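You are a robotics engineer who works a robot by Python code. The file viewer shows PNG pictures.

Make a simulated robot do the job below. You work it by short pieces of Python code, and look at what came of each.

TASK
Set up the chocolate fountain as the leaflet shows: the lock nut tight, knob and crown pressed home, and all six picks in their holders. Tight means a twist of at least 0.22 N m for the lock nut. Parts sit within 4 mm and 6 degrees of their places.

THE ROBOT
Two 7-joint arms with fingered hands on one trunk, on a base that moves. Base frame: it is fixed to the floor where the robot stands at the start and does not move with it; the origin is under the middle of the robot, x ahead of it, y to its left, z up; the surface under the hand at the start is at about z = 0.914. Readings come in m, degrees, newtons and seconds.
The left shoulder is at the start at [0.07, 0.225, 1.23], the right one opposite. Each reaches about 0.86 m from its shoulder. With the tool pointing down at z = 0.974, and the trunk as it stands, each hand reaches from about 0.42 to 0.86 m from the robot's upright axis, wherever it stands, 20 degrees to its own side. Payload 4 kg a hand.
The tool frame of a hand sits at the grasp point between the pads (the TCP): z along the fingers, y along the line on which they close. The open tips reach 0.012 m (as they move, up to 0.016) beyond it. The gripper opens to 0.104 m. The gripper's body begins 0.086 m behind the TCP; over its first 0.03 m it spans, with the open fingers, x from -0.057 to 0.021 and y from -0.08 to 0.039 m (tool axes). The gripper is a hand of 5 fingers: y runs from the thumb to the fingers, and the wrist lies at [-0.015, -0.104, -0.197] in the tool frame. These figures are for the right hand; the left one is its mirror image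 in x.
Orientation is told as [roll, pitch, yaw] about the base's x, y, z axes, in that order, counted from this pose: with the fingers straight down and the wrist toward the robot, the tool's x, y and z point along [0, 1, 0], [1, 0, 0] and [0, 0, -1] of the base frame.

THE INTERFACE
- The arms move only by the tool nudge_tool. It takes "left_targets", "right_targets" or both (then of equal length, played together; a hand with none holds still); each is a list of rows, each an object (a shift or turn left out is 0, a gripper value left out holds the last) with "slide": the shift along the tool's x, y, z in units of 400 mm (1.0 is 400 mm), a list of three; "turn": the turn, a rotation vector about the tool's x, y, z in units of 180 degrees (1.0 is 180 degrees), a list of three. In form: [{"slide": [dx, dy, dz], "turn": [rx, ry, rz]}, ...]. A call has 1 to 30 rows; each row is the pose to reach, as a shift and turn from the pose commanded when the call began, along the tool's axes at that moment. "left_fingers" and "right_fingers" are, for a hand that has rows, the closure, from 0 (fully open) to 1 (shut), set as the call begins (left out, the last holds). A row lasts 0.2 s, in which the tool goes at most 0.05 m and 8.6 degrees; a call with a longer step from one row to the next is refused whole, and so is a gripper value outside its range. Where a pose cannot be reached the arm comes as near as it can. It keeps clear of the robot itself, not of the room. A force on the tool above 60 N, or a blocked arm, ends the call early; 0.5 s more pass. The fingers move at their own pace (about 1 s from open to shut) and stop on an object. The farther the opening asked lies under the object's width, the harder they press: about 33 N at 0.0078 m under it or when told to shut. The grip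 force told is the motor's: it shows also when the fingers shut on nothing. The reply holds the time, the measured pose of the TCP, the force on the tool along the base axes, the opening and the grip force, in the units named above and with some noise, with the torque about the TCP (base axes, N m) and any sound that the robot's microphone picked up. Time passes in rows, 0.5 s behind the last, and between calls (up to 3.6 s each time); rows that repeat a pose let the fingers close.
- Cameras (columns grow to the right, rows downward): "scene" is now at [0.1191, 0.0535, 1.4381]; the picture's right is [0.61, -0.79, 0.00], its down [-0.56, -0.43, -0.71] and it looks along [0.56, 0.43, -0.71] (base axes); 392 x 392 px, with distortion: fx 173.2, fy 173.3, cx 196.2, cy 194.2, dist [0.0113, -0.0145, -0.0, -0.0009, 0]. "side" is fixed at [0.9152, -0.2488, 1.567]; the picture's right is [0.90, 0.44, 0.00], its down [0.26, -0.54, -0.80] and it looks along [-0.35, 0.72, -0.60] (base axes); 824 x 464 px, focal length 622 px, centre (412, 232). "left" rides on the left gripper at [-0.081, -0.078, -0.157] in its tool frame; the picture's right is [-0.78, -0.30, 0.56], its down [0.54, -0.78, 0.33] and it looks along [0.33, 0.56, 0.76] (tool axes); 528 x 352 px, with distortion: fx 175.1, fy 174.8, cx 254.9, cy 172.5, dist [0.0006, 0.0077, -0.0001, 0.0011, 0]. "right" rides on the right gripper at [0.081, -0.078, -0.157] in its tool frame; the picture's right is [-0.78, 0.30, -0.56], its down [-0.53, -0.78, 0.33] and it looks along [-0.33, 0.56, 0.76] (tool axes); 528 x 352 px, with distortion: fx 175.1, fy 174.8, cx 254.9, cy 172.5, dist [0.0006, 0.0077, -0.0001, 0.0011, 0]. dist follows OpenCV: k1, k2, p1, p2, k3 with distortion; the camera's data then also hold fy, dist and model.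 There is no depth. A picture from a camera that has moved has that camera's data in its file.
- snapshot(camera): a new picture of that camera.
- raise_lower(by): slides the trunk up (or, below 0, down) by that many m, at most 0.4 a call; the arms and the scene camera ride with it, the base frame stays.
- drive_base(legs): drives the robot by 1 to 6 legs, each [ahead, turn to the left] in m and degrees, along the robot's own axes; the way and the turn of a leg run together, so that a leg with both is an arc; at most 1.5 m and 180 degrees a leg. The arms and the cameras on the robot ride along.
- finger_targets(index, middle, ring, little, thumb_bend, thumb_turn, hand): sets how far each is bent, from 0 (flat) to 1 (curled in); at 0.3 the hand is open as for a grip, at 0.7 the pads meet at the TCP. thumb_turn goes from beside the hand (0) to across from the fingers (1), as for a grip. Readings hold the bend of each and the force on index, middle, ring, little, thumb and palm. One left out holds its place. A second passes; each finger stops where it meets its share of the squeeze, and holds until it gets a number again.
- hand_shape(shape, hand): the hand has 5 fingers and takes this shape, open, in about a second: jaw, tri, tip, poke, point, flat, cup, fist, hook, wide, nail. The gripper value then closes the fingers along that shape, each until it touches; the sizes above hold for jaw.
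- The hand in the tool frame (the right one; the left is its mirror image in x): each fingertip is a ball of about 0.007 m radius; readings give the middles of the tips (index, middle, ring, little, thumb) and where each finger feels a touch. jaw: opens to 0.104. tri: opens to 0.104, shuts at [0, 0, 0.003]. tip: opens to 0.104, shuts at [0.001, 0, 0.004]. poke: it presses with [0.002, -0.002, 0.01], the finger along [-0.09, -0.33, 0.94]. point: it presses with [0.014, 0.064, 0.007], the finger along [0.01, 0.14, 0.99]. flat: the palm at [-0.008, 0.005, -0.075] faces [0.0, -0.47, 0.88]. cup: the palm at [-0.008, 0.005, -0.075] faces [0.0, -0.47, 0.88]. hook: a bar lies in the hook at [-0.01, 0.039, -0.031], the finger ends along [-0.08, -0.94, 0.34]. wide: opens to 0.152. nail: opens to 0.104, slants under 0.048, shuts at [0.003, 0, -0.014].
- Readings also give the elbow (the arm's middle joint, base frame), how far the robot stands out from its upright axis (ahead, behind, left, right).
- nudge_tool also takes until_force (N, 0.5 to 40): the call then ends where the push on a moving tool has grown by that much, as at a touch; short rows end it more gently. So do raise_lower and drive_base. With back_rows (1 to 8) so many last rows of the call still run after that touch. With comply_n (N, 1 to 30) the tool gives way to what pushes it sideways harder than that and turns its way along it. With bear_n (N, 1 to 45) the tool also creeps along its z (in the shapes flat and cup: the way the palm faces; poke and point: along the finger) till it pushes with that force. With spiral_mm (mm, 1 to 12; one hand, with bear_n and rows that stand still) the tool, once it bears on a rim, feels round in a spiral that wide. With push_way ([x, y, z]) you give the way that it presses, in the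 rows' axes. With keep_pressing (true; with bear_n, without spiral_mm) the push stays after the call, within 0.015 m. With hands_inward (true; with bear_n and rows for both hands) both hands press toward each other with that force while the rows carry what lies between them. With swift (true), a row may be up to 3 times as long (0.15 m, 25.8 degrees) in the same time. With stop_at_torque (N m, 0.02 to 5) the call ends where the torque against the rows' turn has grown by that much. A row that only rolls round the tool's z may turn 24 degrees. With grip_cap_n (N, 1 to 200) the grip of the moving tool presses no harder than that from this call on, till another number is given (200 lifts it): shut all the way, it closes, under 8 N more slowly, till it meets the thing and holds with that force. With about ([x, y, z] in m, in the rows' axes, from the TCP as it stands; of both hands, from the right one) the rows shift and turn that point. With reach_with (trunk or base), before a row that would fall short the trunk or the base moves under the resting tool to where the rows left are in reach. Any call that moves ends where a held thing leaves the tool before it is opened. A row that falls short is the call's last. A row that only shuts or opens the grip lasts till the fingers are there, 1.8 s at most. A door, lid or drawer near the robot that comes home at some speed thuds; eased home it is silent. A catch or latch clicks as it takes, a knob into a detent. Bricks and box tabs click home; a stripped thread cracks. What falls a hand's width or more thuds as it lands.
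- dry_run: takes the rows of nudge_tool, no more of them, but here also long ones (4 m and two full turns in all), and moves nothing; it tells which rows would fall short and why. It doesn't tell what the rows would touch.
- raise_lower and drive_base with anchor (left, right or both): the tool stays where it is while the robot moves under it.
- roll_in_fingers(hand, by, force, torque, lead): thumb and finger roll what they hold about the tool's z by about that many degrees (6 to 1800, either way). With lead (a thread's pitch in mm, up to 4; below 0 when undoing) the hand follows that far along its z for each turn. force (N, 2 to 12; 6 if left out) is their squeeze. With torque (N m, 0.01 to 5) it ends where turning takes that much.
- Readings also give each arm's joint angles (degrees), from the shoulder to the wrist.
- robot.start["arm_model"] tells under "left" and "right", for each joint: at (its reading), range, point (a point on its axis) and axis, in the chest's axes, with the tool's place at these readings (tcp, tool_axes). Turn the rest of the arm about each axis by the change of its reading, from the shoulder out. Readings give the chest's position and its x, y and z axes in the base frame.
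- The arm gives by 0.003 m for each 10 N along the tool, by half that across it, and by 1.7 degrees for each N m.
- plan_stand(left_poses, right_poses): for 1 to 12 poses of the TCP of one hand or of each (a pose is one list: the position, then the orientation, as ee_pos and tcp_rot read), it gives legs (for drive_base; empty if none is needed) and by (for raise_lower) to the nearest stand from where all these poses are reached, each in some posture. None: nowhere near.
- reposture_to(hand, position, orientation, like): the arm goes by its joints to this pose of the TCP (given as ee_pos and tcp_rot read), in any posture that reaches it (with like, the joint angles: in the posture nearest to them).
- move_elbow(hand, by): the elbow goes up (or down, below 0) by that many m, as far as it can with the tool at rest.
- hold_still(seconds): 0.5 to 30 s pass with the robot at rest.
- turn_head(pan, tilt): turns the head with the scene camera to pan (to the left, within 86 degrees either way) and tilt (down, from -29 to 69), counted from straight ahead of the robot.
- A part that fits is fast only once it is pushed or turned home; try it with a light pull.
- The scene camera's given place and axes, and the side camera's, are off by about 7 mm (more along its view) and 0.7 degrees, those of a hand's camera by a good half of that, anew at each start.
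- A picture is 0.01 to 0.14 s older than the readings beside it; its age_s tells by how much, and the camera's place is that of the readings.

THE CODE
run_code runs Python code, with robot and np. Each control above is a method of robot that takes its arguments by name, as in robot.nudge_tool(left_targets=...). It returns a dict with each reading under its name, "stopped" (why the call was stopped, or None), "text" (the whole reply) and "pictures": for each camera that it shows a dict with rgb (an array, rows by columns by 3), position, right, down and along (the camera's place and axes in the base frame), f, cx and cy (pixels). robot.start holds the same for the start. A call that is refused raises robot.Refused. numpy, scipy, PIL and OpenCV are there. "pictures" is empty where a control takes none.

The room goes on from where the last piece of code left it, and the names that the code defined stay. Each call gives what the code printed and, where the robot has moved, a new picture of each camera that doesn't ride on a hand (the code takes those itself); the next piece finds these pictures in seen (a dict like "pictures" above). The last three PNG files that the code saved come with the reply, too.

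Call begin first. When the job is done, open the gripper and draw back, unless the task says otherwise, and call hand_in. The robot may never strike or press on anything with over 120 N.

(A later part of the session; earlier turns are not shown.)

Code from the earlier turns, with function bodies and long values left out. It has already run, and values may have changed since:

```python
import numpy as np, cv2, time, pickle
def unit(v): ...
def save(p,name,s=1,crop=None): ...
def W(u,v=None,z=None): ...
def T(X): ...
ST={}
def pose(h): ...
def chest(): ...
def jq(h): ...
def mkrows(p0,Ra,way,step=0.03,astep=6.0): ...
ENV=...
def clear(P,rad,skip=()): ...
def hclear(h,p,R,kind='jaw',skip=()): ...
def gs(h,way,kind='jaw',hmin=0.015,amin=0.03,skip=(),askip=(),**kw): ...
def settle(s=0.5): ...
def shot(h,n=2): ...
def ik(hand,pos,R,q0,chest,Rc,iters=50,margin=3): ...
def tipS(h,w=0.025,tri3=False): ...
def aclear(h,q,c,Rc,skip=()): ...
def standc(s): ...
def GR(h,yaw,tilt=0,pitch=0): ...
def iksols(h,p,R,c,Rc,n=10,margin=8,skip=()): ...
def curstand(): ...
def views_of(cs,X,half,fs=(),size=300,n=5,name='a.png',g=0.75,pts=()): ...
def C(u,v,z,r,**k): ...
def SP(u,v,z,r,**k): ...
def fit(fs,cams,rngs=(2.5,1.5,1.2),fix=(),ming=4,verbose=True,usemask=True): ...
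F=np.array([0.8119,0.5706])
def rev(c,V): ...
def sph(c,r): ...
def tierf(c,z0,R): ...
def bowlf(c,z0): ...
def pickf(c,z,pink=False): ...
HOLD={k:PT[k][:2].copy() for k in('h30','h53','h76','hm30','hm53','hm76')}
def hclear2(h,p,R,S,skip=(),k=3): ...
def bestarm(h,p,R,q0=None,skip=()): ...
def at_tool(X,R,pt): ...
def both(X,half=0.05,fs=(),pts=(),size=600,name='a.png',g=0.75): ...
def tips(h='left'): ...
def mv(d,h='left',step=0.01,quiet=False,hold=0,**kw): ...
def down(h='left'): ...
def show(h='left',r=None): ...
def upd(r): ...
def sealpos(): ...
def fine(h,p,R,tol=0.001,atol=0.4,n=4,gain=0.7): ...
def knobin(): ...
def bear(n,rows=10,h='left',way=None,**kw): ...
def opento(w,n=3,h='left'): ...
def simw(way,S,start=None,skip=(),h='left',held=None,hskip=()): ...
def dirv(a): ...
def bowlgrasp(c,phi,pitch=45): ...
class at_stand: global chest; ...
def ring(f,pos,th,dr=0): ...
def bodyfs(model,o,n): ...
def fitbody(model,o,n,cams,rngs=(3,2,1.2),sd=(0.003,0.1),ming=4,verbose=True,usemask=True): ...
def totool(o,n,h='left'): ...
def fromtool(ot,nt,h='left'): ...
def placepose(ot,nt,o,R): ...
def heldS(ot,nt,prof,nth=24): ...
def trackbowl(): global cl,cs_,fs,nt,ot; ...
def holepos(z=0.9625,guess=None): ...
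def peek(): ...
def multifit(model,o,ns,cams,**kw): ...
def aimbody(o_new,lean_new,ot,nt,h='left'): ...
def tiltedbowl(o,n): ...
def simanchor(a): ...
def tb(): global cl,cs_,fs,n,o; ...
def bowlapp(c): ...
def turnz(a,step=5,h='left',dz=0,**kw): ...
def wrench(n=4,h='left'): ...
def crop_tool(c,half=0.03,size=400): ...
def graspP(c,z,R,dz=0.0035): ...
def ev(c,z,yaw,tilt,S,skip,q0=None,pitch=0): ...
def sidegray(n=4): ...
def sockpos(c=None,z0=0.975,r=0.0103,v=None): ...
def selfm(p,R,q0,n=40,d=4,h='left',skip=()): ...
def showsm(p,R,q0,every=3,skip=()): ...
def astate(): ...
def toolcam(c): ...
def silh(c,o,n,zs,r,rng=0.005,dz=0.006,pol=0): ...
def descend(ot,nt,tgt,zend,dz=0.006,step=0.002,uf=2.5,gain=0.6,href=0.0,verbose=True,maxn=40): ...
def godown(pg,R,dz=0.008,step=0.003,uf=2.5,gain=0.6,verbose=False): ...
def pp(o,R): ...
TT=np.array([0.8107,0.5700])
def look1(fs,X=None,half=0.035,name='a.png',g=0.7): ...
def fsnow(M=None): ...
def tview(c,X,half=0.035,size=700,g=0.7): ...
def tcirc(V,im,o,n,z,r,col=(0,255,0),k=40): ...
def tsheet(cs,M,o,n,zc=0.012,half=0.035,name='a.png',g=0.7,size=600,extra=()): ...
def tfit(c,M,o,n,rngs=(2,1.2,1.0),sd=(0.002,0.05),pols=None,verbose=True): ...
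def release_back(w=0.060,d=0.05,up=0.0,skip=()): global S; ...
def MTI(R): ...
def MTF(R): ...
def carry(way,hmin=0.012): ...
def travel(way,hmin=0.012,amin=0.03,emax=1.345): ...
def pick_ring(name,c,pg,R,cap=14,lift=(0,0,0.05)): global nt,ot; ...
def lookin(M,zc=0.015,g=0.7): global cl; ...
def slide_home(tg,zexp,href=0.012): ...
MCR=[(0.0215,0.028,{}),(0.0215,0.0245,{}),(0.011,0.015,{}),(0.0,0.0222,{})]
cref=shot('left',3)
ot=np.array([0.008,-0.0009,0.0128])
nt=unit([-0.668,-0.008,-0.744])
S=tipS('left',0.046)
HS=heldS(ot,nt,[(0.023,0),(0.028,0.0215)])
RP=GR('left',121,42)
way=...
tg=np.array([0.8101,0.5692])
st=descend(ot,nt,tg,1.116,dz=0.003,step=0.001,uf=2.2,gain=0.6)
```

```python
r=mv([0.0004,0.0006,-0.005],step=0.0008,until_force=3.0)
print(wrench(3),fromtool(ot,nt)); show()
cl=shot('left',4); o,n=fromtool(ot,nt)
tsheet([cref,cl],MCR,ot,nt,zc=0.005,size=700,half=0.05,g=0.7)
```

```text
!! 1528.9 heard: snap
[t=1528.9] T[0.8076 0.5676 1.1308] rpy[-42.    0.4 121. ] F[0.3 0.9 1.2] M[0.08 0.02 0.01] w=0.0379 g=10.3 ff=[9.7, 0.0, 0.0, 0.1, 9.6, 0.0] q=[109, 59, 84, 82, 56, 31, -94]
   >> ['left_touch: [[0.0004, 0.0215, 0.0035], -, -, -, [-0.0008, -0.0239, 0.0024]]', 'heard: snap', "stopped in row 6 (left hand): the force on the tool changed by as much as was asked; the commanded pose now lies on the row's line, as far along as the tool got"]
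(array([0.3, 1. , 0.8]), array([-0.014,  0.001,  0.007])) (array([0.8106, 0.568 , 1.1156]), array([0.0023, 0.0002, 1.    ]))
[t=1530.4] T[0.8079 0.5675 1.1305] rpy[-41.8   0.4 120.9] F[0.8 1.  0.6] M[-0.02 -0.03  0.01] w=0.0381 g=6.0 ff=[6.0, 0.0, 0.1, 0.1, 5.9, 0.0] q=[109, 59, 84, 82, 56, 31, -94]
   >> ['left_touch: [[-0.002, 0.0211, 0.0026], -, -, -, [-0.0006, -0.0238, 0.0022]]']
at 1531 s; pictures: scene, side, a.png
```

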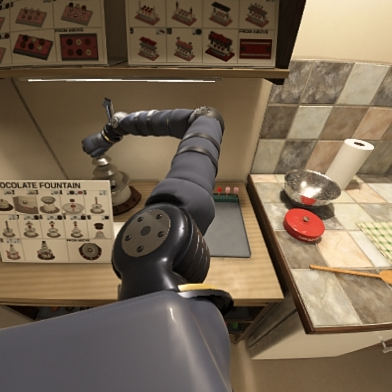

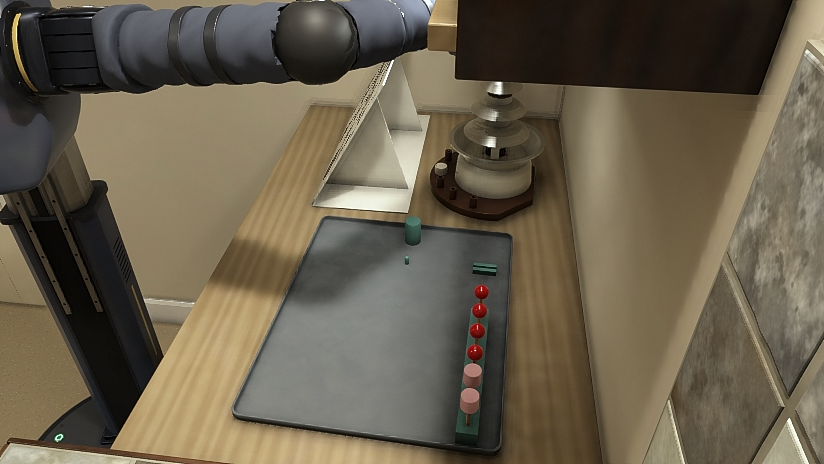

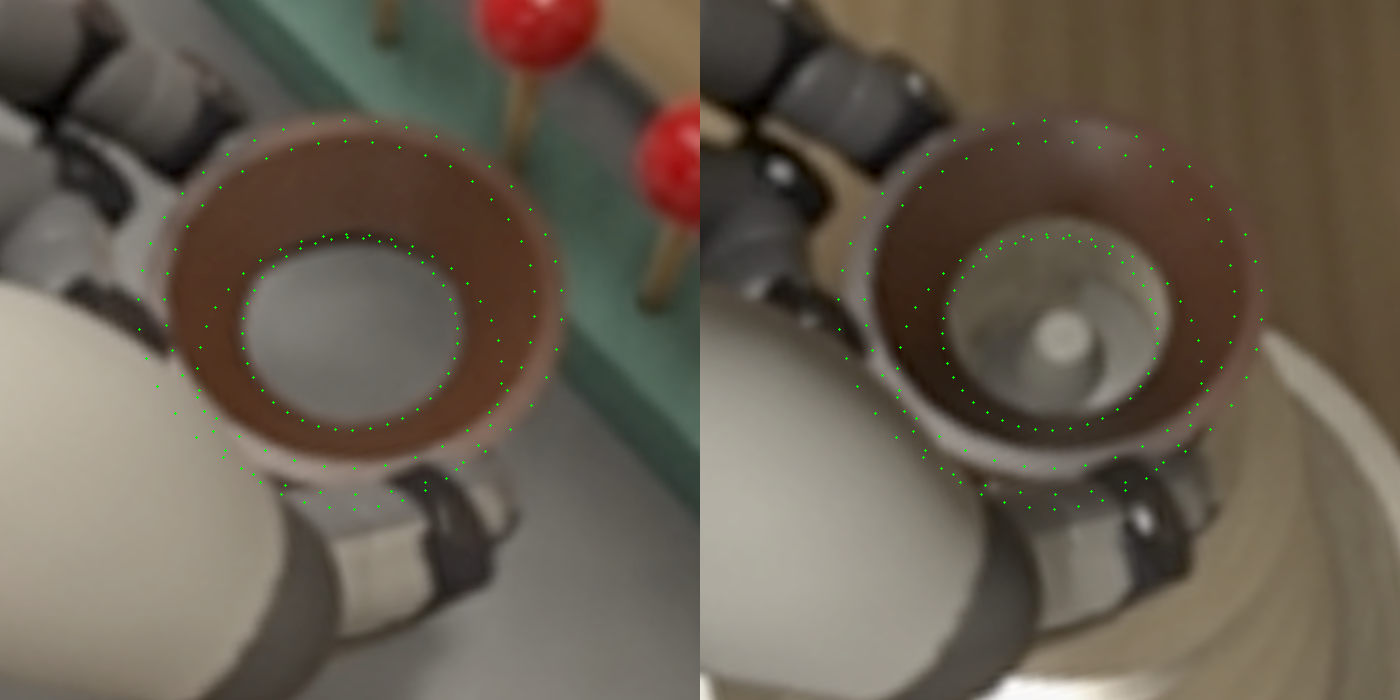

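```python
z0=pose('left')[0][2]
bear(7,rows=6); print(wrench(2),(pose('left')[0][2]-z0)*1000)
mv([0,0,0.003],step=0.001,quiet=True,hold=1); print(wrench(2),(pose('left')[0][2]-z0)*1000)
for i in range(6):
    Fm,Mm=wrench(2)
    print('pull',Fm,round((pose('left')[0][2]-z0)*1000,1),ST['left_fingertips'][0],ST['left_fingertips'][4])
    if Fm[2]<-1.6: break
    mv([0,0,0.0008],quiet=True,hold=1)
```

```text
[t=1532.4] T[0.8072 0.5684 1.1278] rpy[-42.2   0.1 120.7] F[0.8 0.8 5.6] M[ 0.09 -0.02  0.01] w=0.0375 g=13.8 ff=[14.0, 0.0, 0.0, 0.0, 13.6, 0.0] q=[108, 59, 85, 82, 56, 30, -94]
   >> ['left_touch: [[-0.0005, 0.0201, 0.0041], -, -, -, [-0.0012, -0.0237, 0.0018]]']
(array([0.9, 0.4, 7. ]), array([ 0.07 ,  0.034, -0.01 ])) -2.7000000000001467
(array([ 0.5, -0. ,  4. ]), array([ 0.036, -0.002,  0.   ])) -1.100000000000101
pull [1.  1.  3.8] -1.1 [-0.0006, 0.024, 0.0035] [0.0006, -0.0281, 0.0028]
pull [0.5 0.9 4. ] -1.1 [-0.0006, 0.024, 0.0035] [0.0006, -0.0281, 0.0028]
pull [0.3 0.8 3.1] -1.3 [-0.0006, 0.024, 0.0035] [0.0006, -0.0281, 0.0028]
pull [0.  0.  1.2] -1.0 [0.0001, 0.0249, 0.0043] [0.0012, -0.0289, 0.0023]
pull [ 0.4 -0.2 -2.3] -0.3 [0.0001, 0.0249, 0.0043] [0.0011, -0.0278, 0.0035]
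at 1543 s; pictures: scene, side
```

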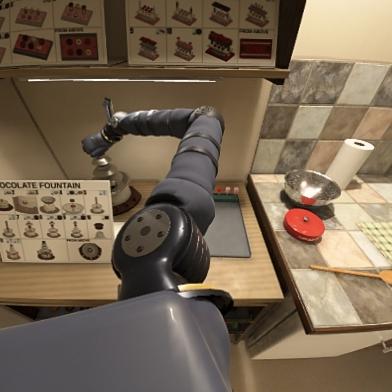

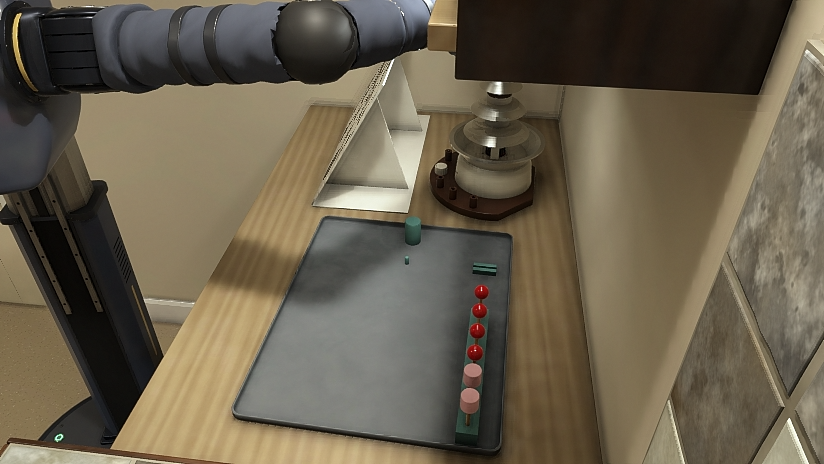

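```python
mv([0,0,-0.001],quiet=True,hold=1); print(wrench(2))
ENV['crown']=rev(TT,[(-0.0225,1.115),(0.0225,1.115),(0.0282,1.137),(-0.0282,1.137)])
opento(0.052,3); opento(0.062,3); opento(0.072,3); S=tipS('left',0.072)
settle(); p,R=pose('left'); hz=R[:,2].copy(); hz[2]=0; hz=unit(hz)
gs('left',[(p-hz*0.06+[0,0,0.01],R)],S,hmin=0.002,step=0.008,until_force=4)
cl=shot('left',3); cs_=shot('side',3)
allf=bodyfs(MCR[:1]+MCR[3:],np.r_[TT,1.1153],[0,0,1])+[C(*TT,1.080,0.04),C(*TT,1.0325,0.052),C(*TT,0.985,0.064)]
views_of([cl,cs_],np.r_[F,1.05],0.11,allf,750,2)
```

```text
(array([ 0.2,  0. , -1.2]), array([ 0.017,  0.005, -0.02 ]))
[t=1552.1] T[0.7546 0.5355 1.1389] rpy[-41.9   0.4 120.9] F[ 0.  -0.9 -0.4] M[ 0.03  0.01 -0.01] w=0.0727 g=0.0 ff=[0.0, 0.0, 0.0, 0.0, 0.0, 0.1] q=[116, 50, 82, 99, 58, 24, -103]
   sim ((0.0113, 'crown', 33), (0.0693, 'shelf', 12), np.float64(0.0), array([ 115.,   50.,   82.,   98.,   59.,   24., -104.])) now arm (0.0763, 'shelf', 13)
at 1553 s; pictures: scene, side, a.png
```

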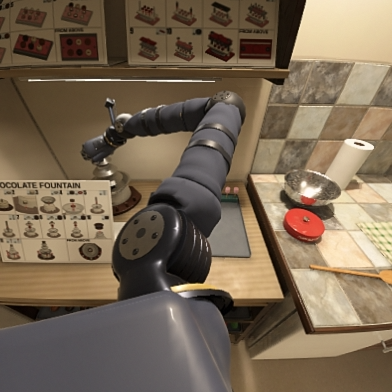

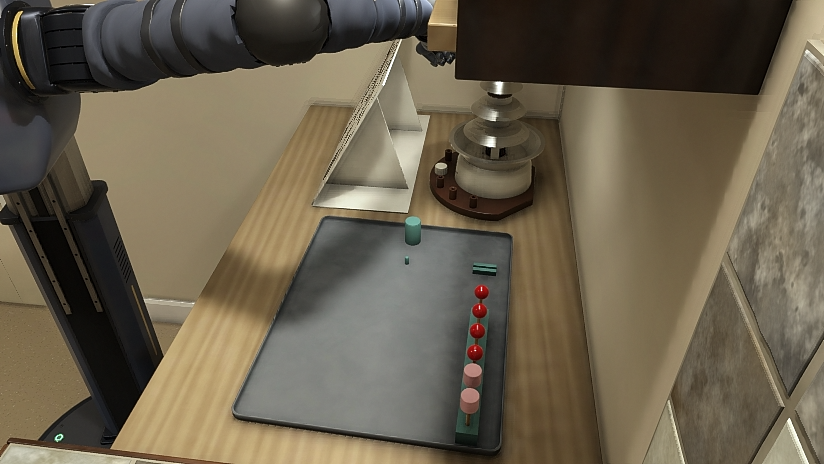

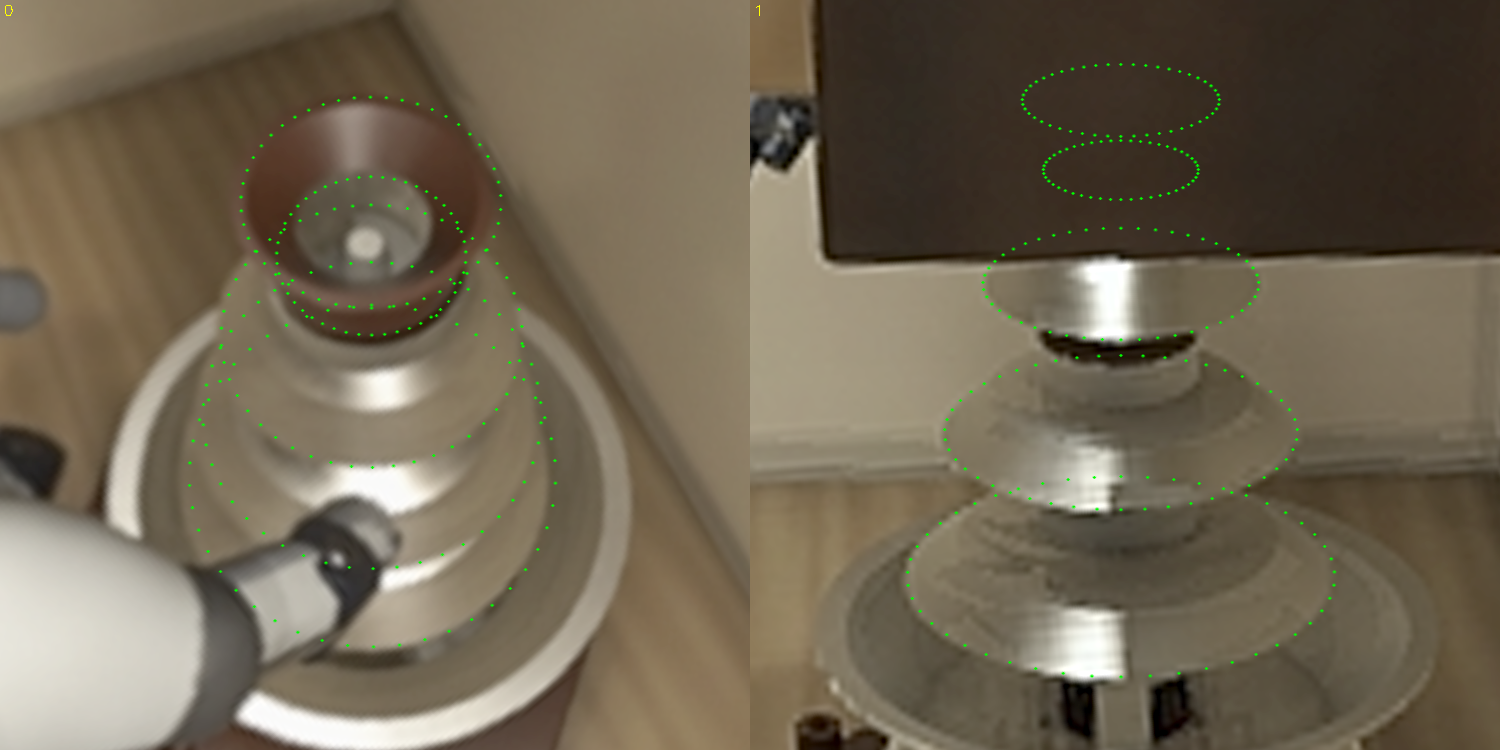

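```python
So=tipS('left',0.033)
def los(p,R,X,S,skip=('holders','plate')):
    cp=p+R@np.array([-0.081,-0.078,-0.157]); t=np.linspace(0.12,0.97,40)[:,None]; Q=cp*(1-t)+W(X)*t
    d=min(f(T(Q)).min() for n,f in ENV.items() if n not in skip)
    SS=S[(S[:,0]>-0.025)]; C0=SS[:,:3]@R.T+p
    return min(d,(np.linalg.norm(Q[:,None]-C0[None],axis=-1)-SS[:,3]).min())
def wristclear(p,R):
    return clear(T((p+R@np.array([0.015,-0.104,-0.197]))[None]),0.05)
res={}
t0=time.time()
for k in HOLD:
    hc=HOLD[k]; ang=np.degrees(np.arctan2(*(hc-F)[::-1]))%360; L=[]
    for dy in range(-40,41,10):
        for tilt in(-10,0,10,20,30,40):
            for pitch in(-20,-10,0,10,20,30):
                R=GR('left',ang-90+dy,tilt,pitch); m=9
                for z in(0.950,0.975):
                    p=graspP(hc,z,R); h=hclear2('left',p,R,So,(),1)[0]; w=wristclear(p,R)
                    if h[0]<m*1000: m=h[0]/1000; why=h[1:]
                    if z==0.950: w0=w
                L.append((round(m*1000,1),why,round(w0[0]*1000),round(los(p,R,np.r_[hc,0.898],So)*1000),round(ang-90+dy),tilt,pitch))
    res[k]=L; print(k,round(ang-90))
    for x in sorted(L,key=lambda x:-min(x[0],x[2]/3))[:4]: print('   ',x)
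    for x in sorted([x for x in L if x[6]==0],key=lambda x:-min(x[0],x[2]/3))[:3]: print('  p0',x)
print(time.time()-t0)
```

```text
h30 114
    (15.6, ('bowl', 28), 51, 7, 114, 10, 0)
    (14.2, ('bowl', 57), 74, 3, 104, 30, -20)
    (14.1, ('bowl', 57), 77, 7, 114, 10, -10)
    (13.7, ('bowl', 28), 76, 9, 104, 20, -20)
  p0 (15.6, ('bowl', 28), 51, 7, 114, 10, 0)
  p0 (13.3, ('bowl', 25), 78, 1, 114, 0, 0)
  p0 (12.6, ('bowl', 57), 48, -5, 124, 40, 0)
h53 138
    (15.9, ('bowl', 28), 115, 7, 138, 10, 0)
    (15.8, ('bowl', 28), 122, 0, 138, 20, 0)
    (15.8, ('bowl', 28), 119, -5, 138, 30, 0)
    (15.7, ('bowl', 28), 124, -5, 138, 40, 0)
  p0 (15.9, ('bowl', 28), 115, 7, 138, 10, 0)
  p0 (15.8, ('bowl', 28), 122, 0, 138, 20, 0)
  p0 (15.8, ('bowl', 28), 119, -5, 138, 30, 0)
h76 162
    (16.0, ('bowl', 28), 55, 7, 162, 10, 0)
    (15.9, ('bowl', 28), 65, 0, 162, 20, 0)
    (15.8, ('bowl', 28), 74, -5, 162, 30, 0)
    (15.8, ('bowl', 28), 82, -5, 162, 40, 0)
  p0 (16.0, ('bowl', 28), 55, 7, 162, 10, 0)
  p0 (15.9, ('bowl', 28), 65, 0, 162, 20, 0)
  p0 (15.8, ('bowl', 28), 74, -5, 162, 30, 0)
hm30 58
    (11.7, ('bowl', 28), 28, 7, 58, 10, 30)
    (12.5, ('bowl', 57), 24, 8, 68, 10, 30)
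    (7.7, ('bowl', 24), 34, 6, 48, 10, 30)
    (6.9, ('bowl', 57), 54, 0, 78, 0, 30)
  p0 (9.4, ('bowl', 25), 19, -1, 58, -10, 0)
  p0 (5.9, ('bowl', 55), 36, 0, 68, -10, 0)
  p0 (9.5, ('bowl', 55), 6, 1, 68, 0, 0)
hm53 34
    (12.5, ('bowl', 28), 43, 7, 34, 10, 20)
    (12.4, ('bowl', 57), 40, 6, 44, 10, 20)
    (12.3, ('bowl', 57), 65, 7, 44, 10, 30)
    (13.1, ('bowl', 28), 36, 10, 44, 20, 30)
  p0 (5.8, ('bowl', 55), 29, 0, 44, -10, 0)
  p0 (9.2, ('bowl', 25), 16, -1, 34, -10, 0)
  p0 (9.3, ('bowl', 55), 7, 1, 44, 0, 0)
hm76 10
    (14.2, ('bowl', 28), 60, 7, 10, 10, 10)
    (14.2, ('bowl', 57), 75, 11, 20, 20, 20)
    (14.1, ('bowl', 28), 54, 8, 20, 30, 20)
    (13.5, ('bowl', 28), 51, 4, 10, 20, 10)
  p0 (9.7, ('bowl', 55), 31, 1, 20, 0, 0)
  p0 (12.1, ('bowl', 26), 29, 9, 0, 10, 0)
  p0 (13.8, ('bowl', 25), 29, 1, 10, 0, 0)
28.707454681396484
at 1553 s; pictures: none, as the robot has not moved
```

```python
import os, time
cs={c:robot.snapshot(camera=c) for c in ('side','scene','left')}
for c in cs:
    p=cs[c]; p=p['pictures'][c] if 'pictures' in p else p
    save(p,c+'.png',2 if c!='side' else 1.6)
settle(); show(); astate(); print(curstand())
```

```text
[t=1553.6] T[0.7545 0.5357 1.1388] rpy[-41.9   0.4 120.9] F[-0.5  0.1  0.6] M[-0.01  0.    0.02] w=0.0727 g=0.1 ff=[0.1, 0.1, 0.0, 0.1, 0.0, 0.1] q=[116, 50, 82, 99, 58, 24, -103]
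   stand [  0.038   0.221 -76.4     1.261] elb [0.566 0.095 1.348] (0.0763, 'shelf', 13) [116, 50, 82, 99, 58, 24, -103]
[  0.0376   0.2213 -76.4      1.2607]
at 1554 s; pictures: scene, side, side.png, scene.png, left.png
```

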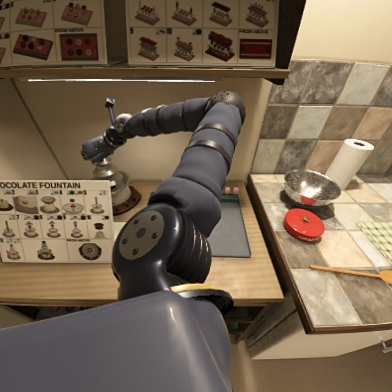

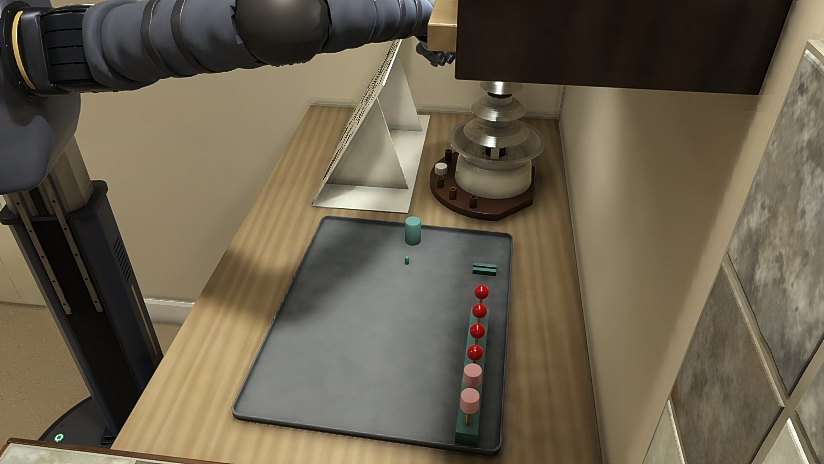

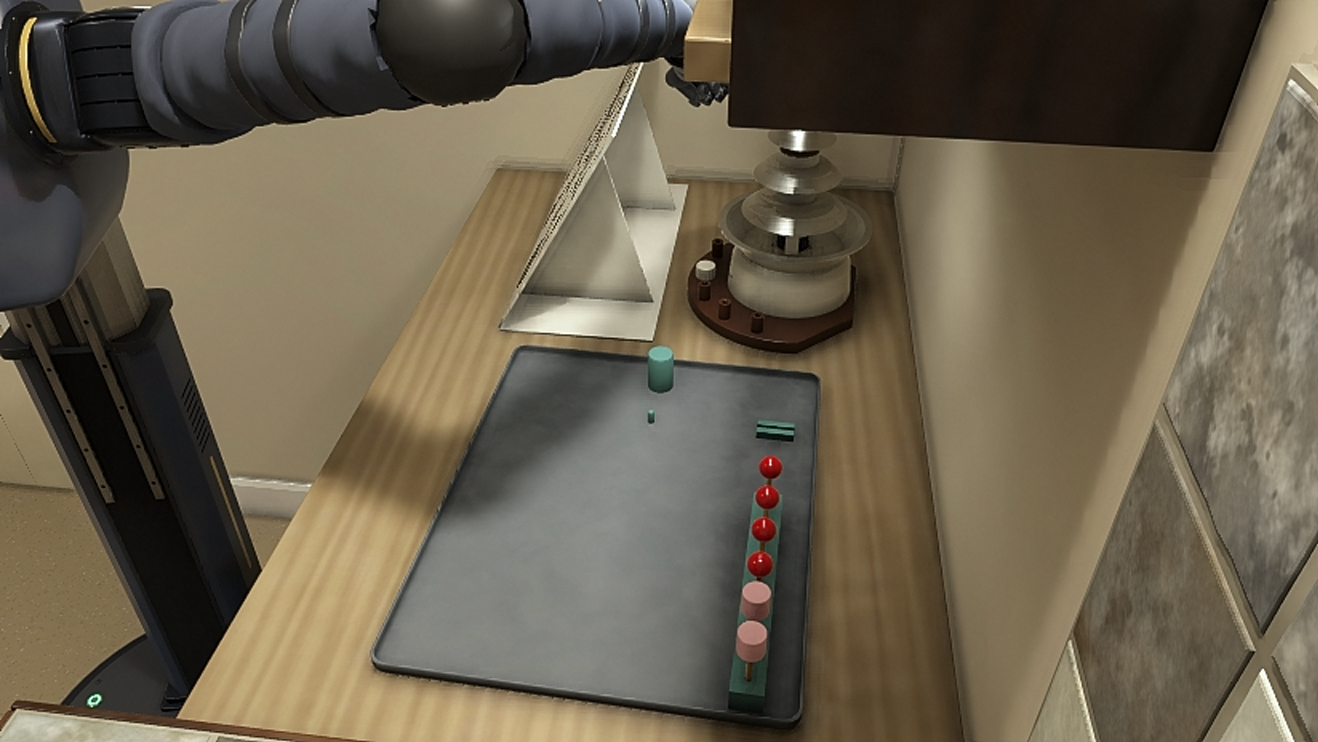

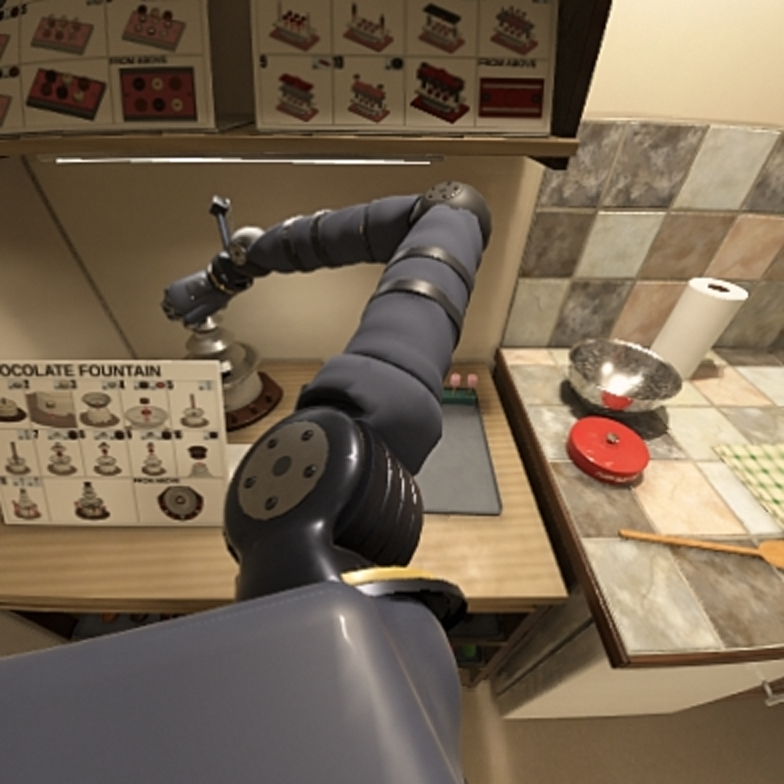

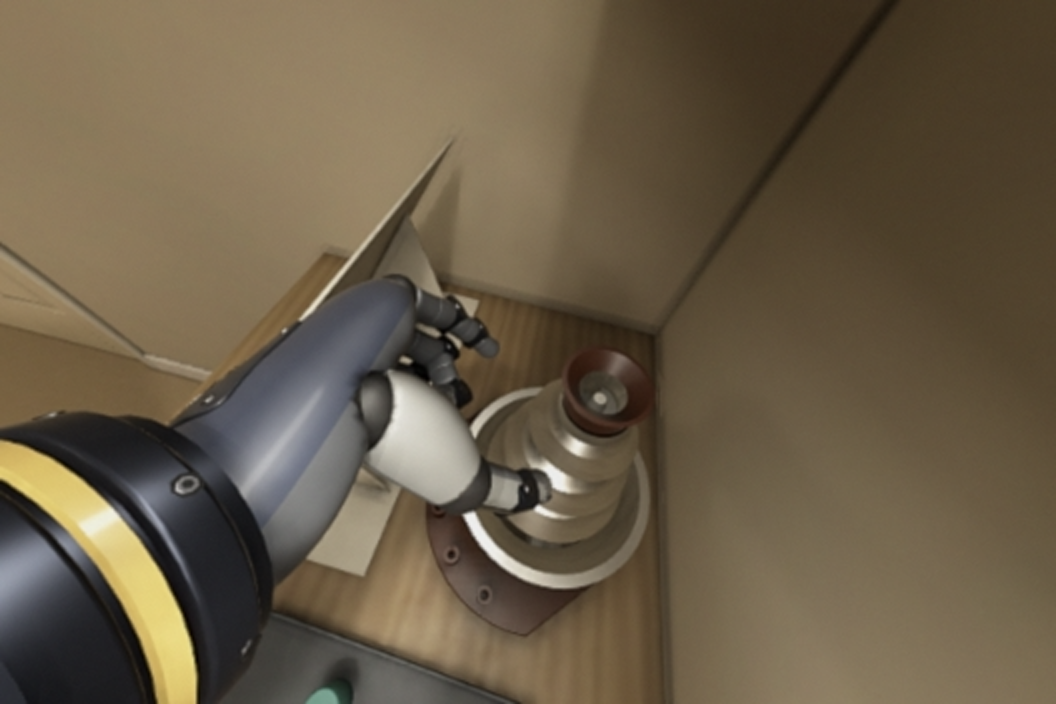

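```python
print(robot.start['chest position'], curstand())
t0=time.time()
S=tipS('left',0.03)
cands={'hm76':[(y,t,p) for y in (0,10,20,30) for t,p in ((10,10),(0,0),(10,0),(20,20),(10,20),(0,20))],
       'hm53':[(y,t,p) for y in (24,34,44,54) for t,p in ((10,20),(10,30),(-10,0),(0,10),(0,20),(0,0))],
       'hm30':[(y,t,p) for y in (58,68,78,88) for t,p in ((10,30),(0,30),(0,20),(-10,10),(-10,20),(10,40))]}
out={}
for h,cl in cands.items():
    rs=[]
    for (y,t,p) in cl:
        R=GR('left',y,t,p); pg=graspP(HOLD[h],0.946,R); hc=hclear('left',pg,R,S)
        if hc[0]<0.005: continue
        best=None
        for hd in (-76,-55,-35):
            for cz in (1.26,1.40):
                c,Rc=standc([0.038,0.221,hd,cz]); so=iksols('left',pg,R,c,Rc,n=5)
                if so and (best is None or so[0][0][0]>best[0][0]): best=(so[0][0],hd,cz,so[0][1].astype(int).tolist())
        if best: rs.append((min(hc[0]*2.5,best[0][0]),(y,t,p),hc,best))
    rs.sort(key=lambda t:-t[0]); out[h]=rs
    print(h,round(time.time()-t0))
    for r in rs[:8]: print('  ',r[1:])
```

```text
[0.0002, 0.001, 1.2302] [  0.0376   0.2213 -76.4      1.2607]
hm76 1
   ((10, 10, 10), (0.0164, 'bowl', 25), ((0.0365, 'leaflet', 14), -35, 1.26, [-58, 105, -12, 39, 4, 41, 147]))
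   ((20, 10, 10), (0.0123, 'bowl', 56), ((0.0439, 'leaflet', 14), -35, 1.26, [109, 58, 136, 46, -117, -43, -45]))
   ((10, 0, 0), (0.0125, 'bowl', 25), ((0.0306, 'leaflet', 15), -55, 1.26, [-29, 103, -92, 55, 85, 39, 97]))
   ((20, 0, 0), (0.009, 'bowl', 55), ((0.0328, 'leaflet', 16), -55, 1.4, [10, 83, -121, 38, -101, -24, -74]))
   ((30, 10, 20), (0.009, 'bowl', 56), ((0.0445, 'leaflet', 12), -35, 1.26, [94, 61, 139, 28, 56, 57, 161]))
   ((10, 10, 0), (0.0167, 'bowl', 25), ((0.0203, 'leaflet', 15), -35, 1.26, [-57, 117, -42, 55, 68, 35, 109]))
   ((30, 10, 10), (0.0081, 'bowl', 56), ((0.0439, 'leaflet', 14), -55, 1.26, [152, 81, 86, 44, -114, -44, -41]))
   ((30, 10, 0), (0.0071, 'bowl', 55), ((0.0204, 'leaflet', 16), -55, 1.26, [-8, 105, -102, 59, 79, 29, 115]))
hm53 4
   ((34, 10, 20), (0.0161, 'bowl', 25), ((0.0438, 'leaflet', 15), -55, 1.26, [133, 78, 93, 50, 71, 54, 142]))
   ((34, 10, 30), (0.0161, 'bowl', 56), ((0.0422, 'leaflet', 13), -35, 1.26, [-58, 102, 2, 37, 154, -57, 6]))
   ((44, 10, 30), (0.0131, 'bowl', 56), ((0.0389, 'leaflet', 13), -55, 1.26, [73, 106, -132, 32, 156, -59, 7]))
   ((44, 10, 20), (0.0124, 'bowl', 56), ((0.0424, 'leaflet', 15), -55, 1.26, [-58, 105, -81, 55, 77, 53, 149]))
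   ((34, 0, 10), (0.0104, 'crown', 13), ((0.0388, 'leaflet', 17), -55, 1.26, [-26, 111, -89, 67, -121, -27, -45]))
   ((54, 10, 30), (0.01, 'bowl', 56), ((0.0487, 'leaflet', 14), -55, 1.26, [-41, 97, -90, 39, -123, -60, -8]))
   ((54, 10, 20), (0.0087, 'bowl', 56), ((0.0412, 'leaflet', 16), -35, 1.4, [75, 48, 139, 46, -94, -41, -13]))
   ((24, 10, 20), (0.0083, 'bowl', 24), ((0.044, 'leaflet', 14), -55, 1.26, [-58, 100, -81, 45, 76, 61, 134]))
hm30 6
   ((58, 10, 40), (0.0159, 'bowl', 57), ((0.0402, 'leaflet', 15), -35, 1.26, [-43, 112, -36, 54, 3, 51, -161]))
   ((58, 10, 30), (0.0162, 'bowl', 56), ((0.0337, 'leaflet', 17), -55, 1.26, [138, 71, 92, 63, -116, -53, -17]))
   ((68, 10, 40), (0.0131, 'bowl', 57), ((0.0364, 'leaflet', 16), -55, 1.26, [138, 78, 90, 52, -119, -64, -1]))
   ((68, 10, 30), (0.0132, 'bowl', 56), ((0.029, 'leaflet', 17), -35, 1.26, [-28, 117, -45, 72, -14, 32, -137]))
   ((78, 10, 40), (0.0102, 'bowl', 57), ((0.0299, 'leaflet', 17), -55, 1.4, [-23, 83, -87, 37, 40, 49, -164]))
   ((78, 10, 30), (0.0101, 'bowl', 56), ((0.0257, 'leaflet', 17), -55, 1.26, [-50, 112, -84, 70, -111, -50, -1]))
   ((88, 10, 40), (0.0074, 'bowl', 57), ((0.022, 'leaflet', 17), -55, 1.26, [149, 73, 85, 62, -122, -55, 14]))
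   ((88, 10, 30), (0.0069, 'bowl', 56), ((0.0236, 'leaflet', 17), -55, 1.26, [87, 62, 108, 73, -84, -66, 6]))
at 1554 s; pictures: none, as the robot has not moved
```

```python
PK={'r1':(0.7997,0.1608),'r2':(0.7982,0.121),'r3':(0.7967,0.0812),'r4':(0.7953,0.0415),'p1':(0.7937,0.0016),'p2':(0.7924,-0.0383)}
S=tipS('left',0.036)
c,Rc=chest()
def chain(ps,q,c,Rc):
    out=[]
    for (p0,R0_),(p1,R1_) in zip(ps[:-1],ps[1:]):
        for pp_,RR in mkrows(p0,R0_,[(p1,R1_)],0.02,5): q,e=ik('left',pp_,RR,q,c,Rc)
    return q,e
for h,y in (('h30',114),('h53',138),('h76',162),('h76',148)):
    for t in (10,20):
        R=GR('left',y,t,0); pg=graspP(HOLD[h],0.946,R)
        q,e=chain([pose('left'),(pg,R)],jq('left'),c,Rc)
        print(h,y,t,hclear('left',pg,R,S),aclear('left',q,c,Rc),q.round().astype(int),round(e,4))
for k in ('r1','p1','p2'):
  for y in (20,35,50,65):
    for t in (10,20):
        R=GR('left',y,t,0); pg=graspP(PK[k],0.934,R)
        q,e=chain([pose('left'),(W(0.70,0.35,1.1),GR('left',100,15)),(pg,R)],jq('left'),c,Rc)
        print(k,y,t,hclear('left',pg,R,S,(k,)),aclear('left',q,c,Rc),q.round().astype(int),round(e,4))
```

```text
h30 114 10 (0.0165, 'bowl', 25) (0.0589, 'leaflet', 17) [ 108   64  105   86   42   31 -106] 0.0
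h30 114 20 (0.019, 'bowl', 56) (0.0386, 'leaflet', 17) [ 110   62  106   94   50   17 -108] 0.0
h53 138 10 (0.0168, 'bowl', 25) (0.1234, 'crown', 17) [ 93  65 113  69  37  60 -73] 0.0
h53 138 20 (0.0194, 'bowl', 56) (0.1296, 'leaflet', 17) [ 88  58 115  77  41  51 -69] 0.0
h76 162 10 (0.0168, 'bowl', 25) (0.0625, 'back', 17) [ 79  81 140  31  24  91 -39] 0.0001
h76 162 20 (0.0195, 'bowl', 27) (0.0726, 'back', 17) [ 75  71 127  42  35  84 -37] 0.0
h76 148 10 (0.0088, 'bowl', 25) (0.0842, 'back', 17) [ 86  71 121  47  33  78 -56] 0.0002
h76 148 20 (0.0127, 'bowl', 26) (0.1017, 'back', 17) [ 81  63 119  57  38  69 -53] 0.0
r1 20 10 (0.021, 'r2', 57) (0.0889, 'shelf', 8) [ 146   52  124  101   13  -18 -161] 0.0
r1 20 20 (0.0211, 'r2', 57) (0.092, 'shelf', 8) [ 165   59  114  103    1  -25 -158] 0.0
r1 35 10 (0.0145, 'r2', 57) (0.103, 'shelf', 8) [ 130   43  128  100   29  -12 -151] 0.0
r1 35 20 (0.0146, 'r2', 57) (0.0958, 'shelf', 8) [ 146   53  125  105   20  -25 -150] 0.0
r1 50 10 (0.008, 'r2', 57) (0.1329, 'shelf', 8) [ 114   33  127   97   42    3 -138] 0.0
r1 50 20 (0.0081, 'r2', 57) (0.1131, 'shelf', 8) [ 128   42  131  103   37  -17 -139] 0.0
r1 65 10 (0.0022, 'r2', 57) (0.1611, 'r3', 17) [ 100   25  121   92   47   21 -119] 0.0
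r1 65 20 (0.0022, 'r2', 57) (0.1585, 'shelf', 8) [ 108   28  127   99   52    3 -123] 0.0
p1 20 10 (0.0114, 'r4', 39) (0.1415, 'shelf', 8) [ 118   29  139   93   31   -5 -149] 0.0
p1 20 20 (0.0054, 'r4', 39) (0.1174, 'shelf', 8) [ 128   40  144   97   22  -19 -148] 0.0001
p1 35 10 (0.0095, 'r4', 39) (0.1234, 'cstuff', 17) [ 106   17  130   89   43   10 -134] 0.0
p1 35 20 (0.004, 'r4', 39) (0.14, 'cstuff', 17) [ 116   26  140   95   41   -9 -138] 0.0
p1 50 10 (0.0064, 'r4', 27) (0.1014, 'cstuff', 17) [  96   11  121   83   46   28 -114] 0.0
p1 50 20 (0.005, 'r4', 26) (0.1105, 'cstuff', 17) [ 100   11  127   91   53   12 -118] 0.0
p1 65 10 (-0.0002, 'p2', 56) (0.0841, 'cstuff', 17) [ 90  10 114  75  45  44 -96] 0.0
p1 65 20 (-0.0011, 'r4', 27) (0.085, 'cstuff', 17) [ 89   6 115  83  51  32 -95] 0.0
p2 20 10 (0.0088, 'p1', 39) (0.1157, 'cstuff', 17) [ 113   23  138   88   36    1 -146] 0.0
p2 20 20 (0.0027, 'p1', 39) (0.135, 'cstuff', 17) [ 119   31  144   94   18  -13 -133] 0.0001
p2 35 10 (0.0088, 'p1', 39) (0.0936, 'cstuff', 17) [ 101   12  127   84   45   17 -128] 0.0
p2 35 20 (0.0027, 'p1', 39) (0.1063, 'cstuff', 17) [ 109   19  137   91   46   -1 -133] 0.0
p2 50 10 (0.0028, 'p1', 26) (0.0758, 'cstuff', 17) [  92    8  118   77   46   35 -108] 0.0
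p2 50 20 (0.0003, 'p1', 26) (0.08, 'cstuff', 17) [  95    6  122   85   52   20 -111] 0.0
p2 65 10 (-0.0042, 'p1', 26) (0.0642, 'cstuff', 17) [ 88   9 112  68  44  51 -90] 0.0
p2 65 20 (-0.0058, 'p1', 26) (0.0599, 'cstuff', 17) [ 87   4 112  77  50  39 -89] 0.0
at 1554 s; pictures: none, as the robot has not moved
```

```python
S=tipS('left',0.072)
Rg=GR('left',42,14,0); pg=graspP(PK['r1'],0.934,Rg)
way=[(W(0.71,0.46,1.13),GR('left',118,34)),(W(0.72,0.32,1.08),GR('left',95,18)),(pg+[0,0,0.08],GR('left',60,14)),(pg+[0,0,0.06],Rg)]
_=simw(way,S)
```

```text
[0.71 0.46 1.13] hand (0.0263, 'leaflet', 46) arm (0.0789, 'shelf') obj (9,) err 0.0002 [115, 37, 85, 111, 55, 26, -107] min|q6| 24
[0.72 0.32 1.08] hand (0.026, 'leaflet', 46) arm (0.0969, 'shelf') obj (9,) err 0.0002 [117, 24, 97, 114, 49, 27, -117] min|q6| 26
[0.799 0.161 1.017] hand (0.0657, 'r2', 57) arm (0.1114, 'shelf') obj (9,) err 0.0002 [117, 23, 115, 101, 46, 15, -130] min|q6| 15
[0.799 0.161 0.997] hand (0.0514, 'r2', 57) arm (0.1035, 'shelf') obj (9,) err 0.0 [136, 35, 121, 105, 34, -7, -148] min|q6| 1
at 1554 s; pictures: none, as the robot has not moved
```

```python
Rg=GR('left',46,14,0); pg=graspP(PK['r1'],0.934,Rg)
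way=[(W(0.73,0.46,1.13),GR('left',118,34)),(W(0.75,0.32,1.08),GR('left',95,18)),(pg+[0,0,0.08],GR('left',60,14))]
travel(way)
opento(0.036); S=tipS('left',0.036)
travel([(pg+[0,0,0.04],Rg)])
fs=[SP(*PK[k],0.934,0.0103) for k in ('r1','r2','r3')]
cl,cs_=both(np.r_[PK['r1'],0.925],0.06,fs)
```

```text
[0.73 0.46 1.13] hand (0.0432, 'leaflet', 45) arm (0.0781, 'shelf') obj (9,) err 0.0002 [113, 38, 86, 107, 54, 30, -104] min|q6| 24
[0.75 0.32 1.08] hand (0.0438, 'leaflet', 45) arm (0.0851, 'shelf') obj (9,) err 0.0002 [114, 27, 97, 107, 48, 31, -114] min|q6| 29
[0.799 0.161 1.017] hand (0.0657, 'r2', 57) arm (0.0964, 'shelf') obj (9,) err 0.0002 [117, 23, 115, 101, 45, 15, -129] min|q6| 15
   stand [  0.038   0.221 -76.4     1.26 ] elb [0.541 0.028 1.296] (0.0836, 'shelf', 17) [98, 40, 85, 106, 70, 41, -113]
   stand [  0.038   0.221 -76.4     1.26 ] elb [ 0.492 -0.03   1.31 ] (0.0995, 'shelf', 17) [100, 26, 93, 107, 66, 42, -126]
   stand [  0.038   0.221 -76.4     1.262] elb [ 0.455 -0.059  1.324] (0.1421, 'shelf', 14) [103, 18, 108, 101, 75, 27, -148]
[t=1562.7] T[0.7987 0.1601 1.0165] rpy[-14.   -0.1  60.1] F[0.6 0.1 0.1] M[-0.01  0.03 -0.02] w=0.0727 g=0.0 ff=[0.1, 0.1, 0.0, 0.1, 0.0, 0.1] q=[103, 18, 108, 101, 75, 27, -148]
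[0.799 0.161 0.977] hand (0.0295, 'r1', 28) arm (0.1046, 'shelf') obj (9,) err 0.0001 [133, 38, 125, 103, 59, -9, -169] min|q6| 2
   stand [  0.038   0.221 -76.4     1.26 ] elb [0.505 0.016 1.392] (0.1245, 'shelf', 10) [121, 31, 121, 103, -46, -7, -54]
[t=1569.7] T[0.7994 0.1623 0.976 ] rpy[-14.1   0.1  45.9] F[ 1.1 -0.5  0.5] M[ 0.04 -0.   -0.01] w=0.0363 g=0.0 ff=[0.0, 0.0, 0.0, 0.0, 0.0, 0.0] q=[121, 31, 121, 103, -46, -7, -54]
   >> ['left hand out of reach, approached as far as the arm can: row 1']
at 1571 s; pictures: scene, side, a.png
```

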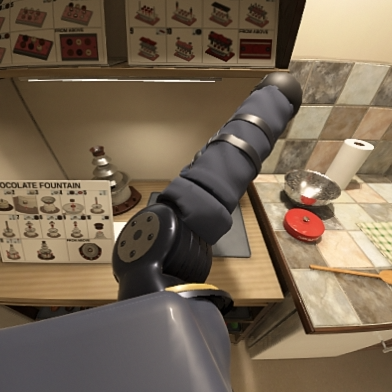

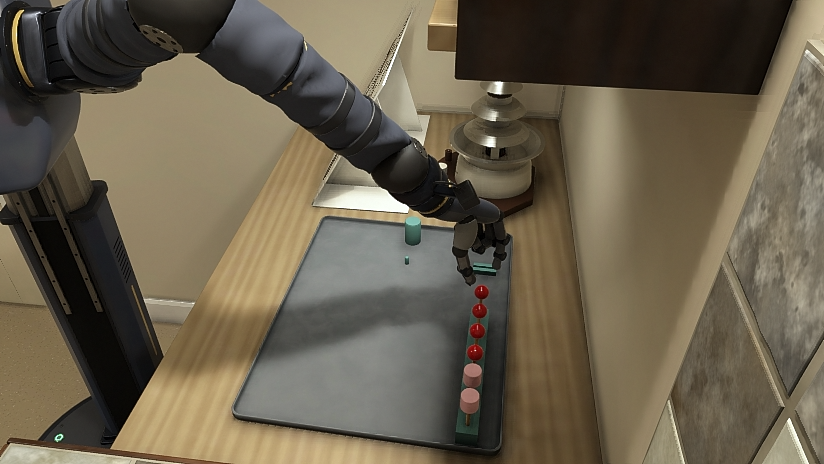

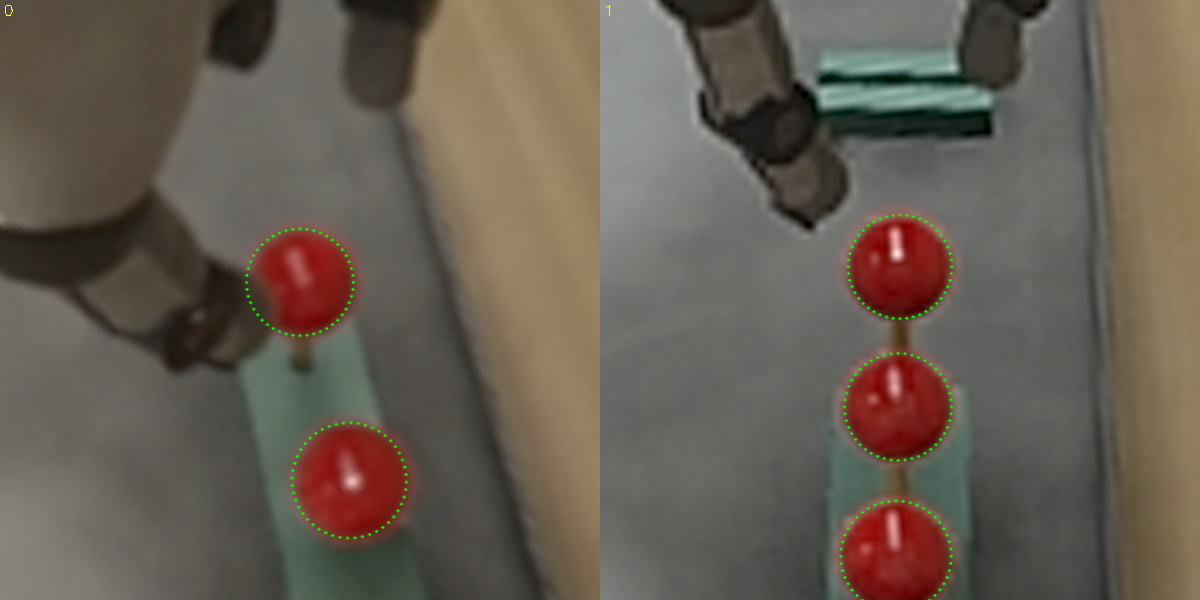

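```python
upd(robot.move_elbow(hand='left',by=-0.07)); settle(); show(); astate()
print(np.array(ST['left_fingertips']))
cl=shot('left'); cs_=shot('side')
fs=[SP(*PK[k],0.934,0.0103) for k in ('r1','r2','r3')]
f2=fit([dict(f,x=f['x'].copy()) for f in fs[1:]],[cl,cs_])
print([f['x'] for f in f2] if f2 else f2)
views_of([cl,cs_],np.r_[PK['r1'],0.925],0.06,fs,600,2)
```

```text
[t=1572.6] T[0.7993 0.162  0.976 ] rpy[-14.1   0.1  46. ] F[0.4 0.9 0.5] M[ 0.01  0.04 -0.01] w=0.0363 g=0.1 ff=[0.1, 0.1, 0.0, 0.0, 0.1, 0.0] q=[104, 23, 115, 103, -69, -22, -17]
   stand [  0.038   0.221 -76.4     1.263] elb [ 0.48  -0.04   1.327] (0.1591, 'shelf', 11) [104, 23, 115, 103, -69, -22, -17]
[[ 0.0005  0.025   0.0037]
 [ 0.0098 -0.0036 -0.0467]
 [ 0.0252 -0.007  -0.0544]
 [ 0.0359 -0.0082 -0.0621]
 [ 0.0004 -0.0261  0.0028]]
[[0.7982, 0.1204, 0.9341, 0.0101], [0.7982, 0.1204, 0.8926, 0.0103]] n 151 med 0.17
[array([0.7982, 0.1204, 0.9341, 0.0101]), array([0.7982, 0.1204, 0.8926, 0.0103])]
at 1574 s; pictures: scene, side, a.png
```

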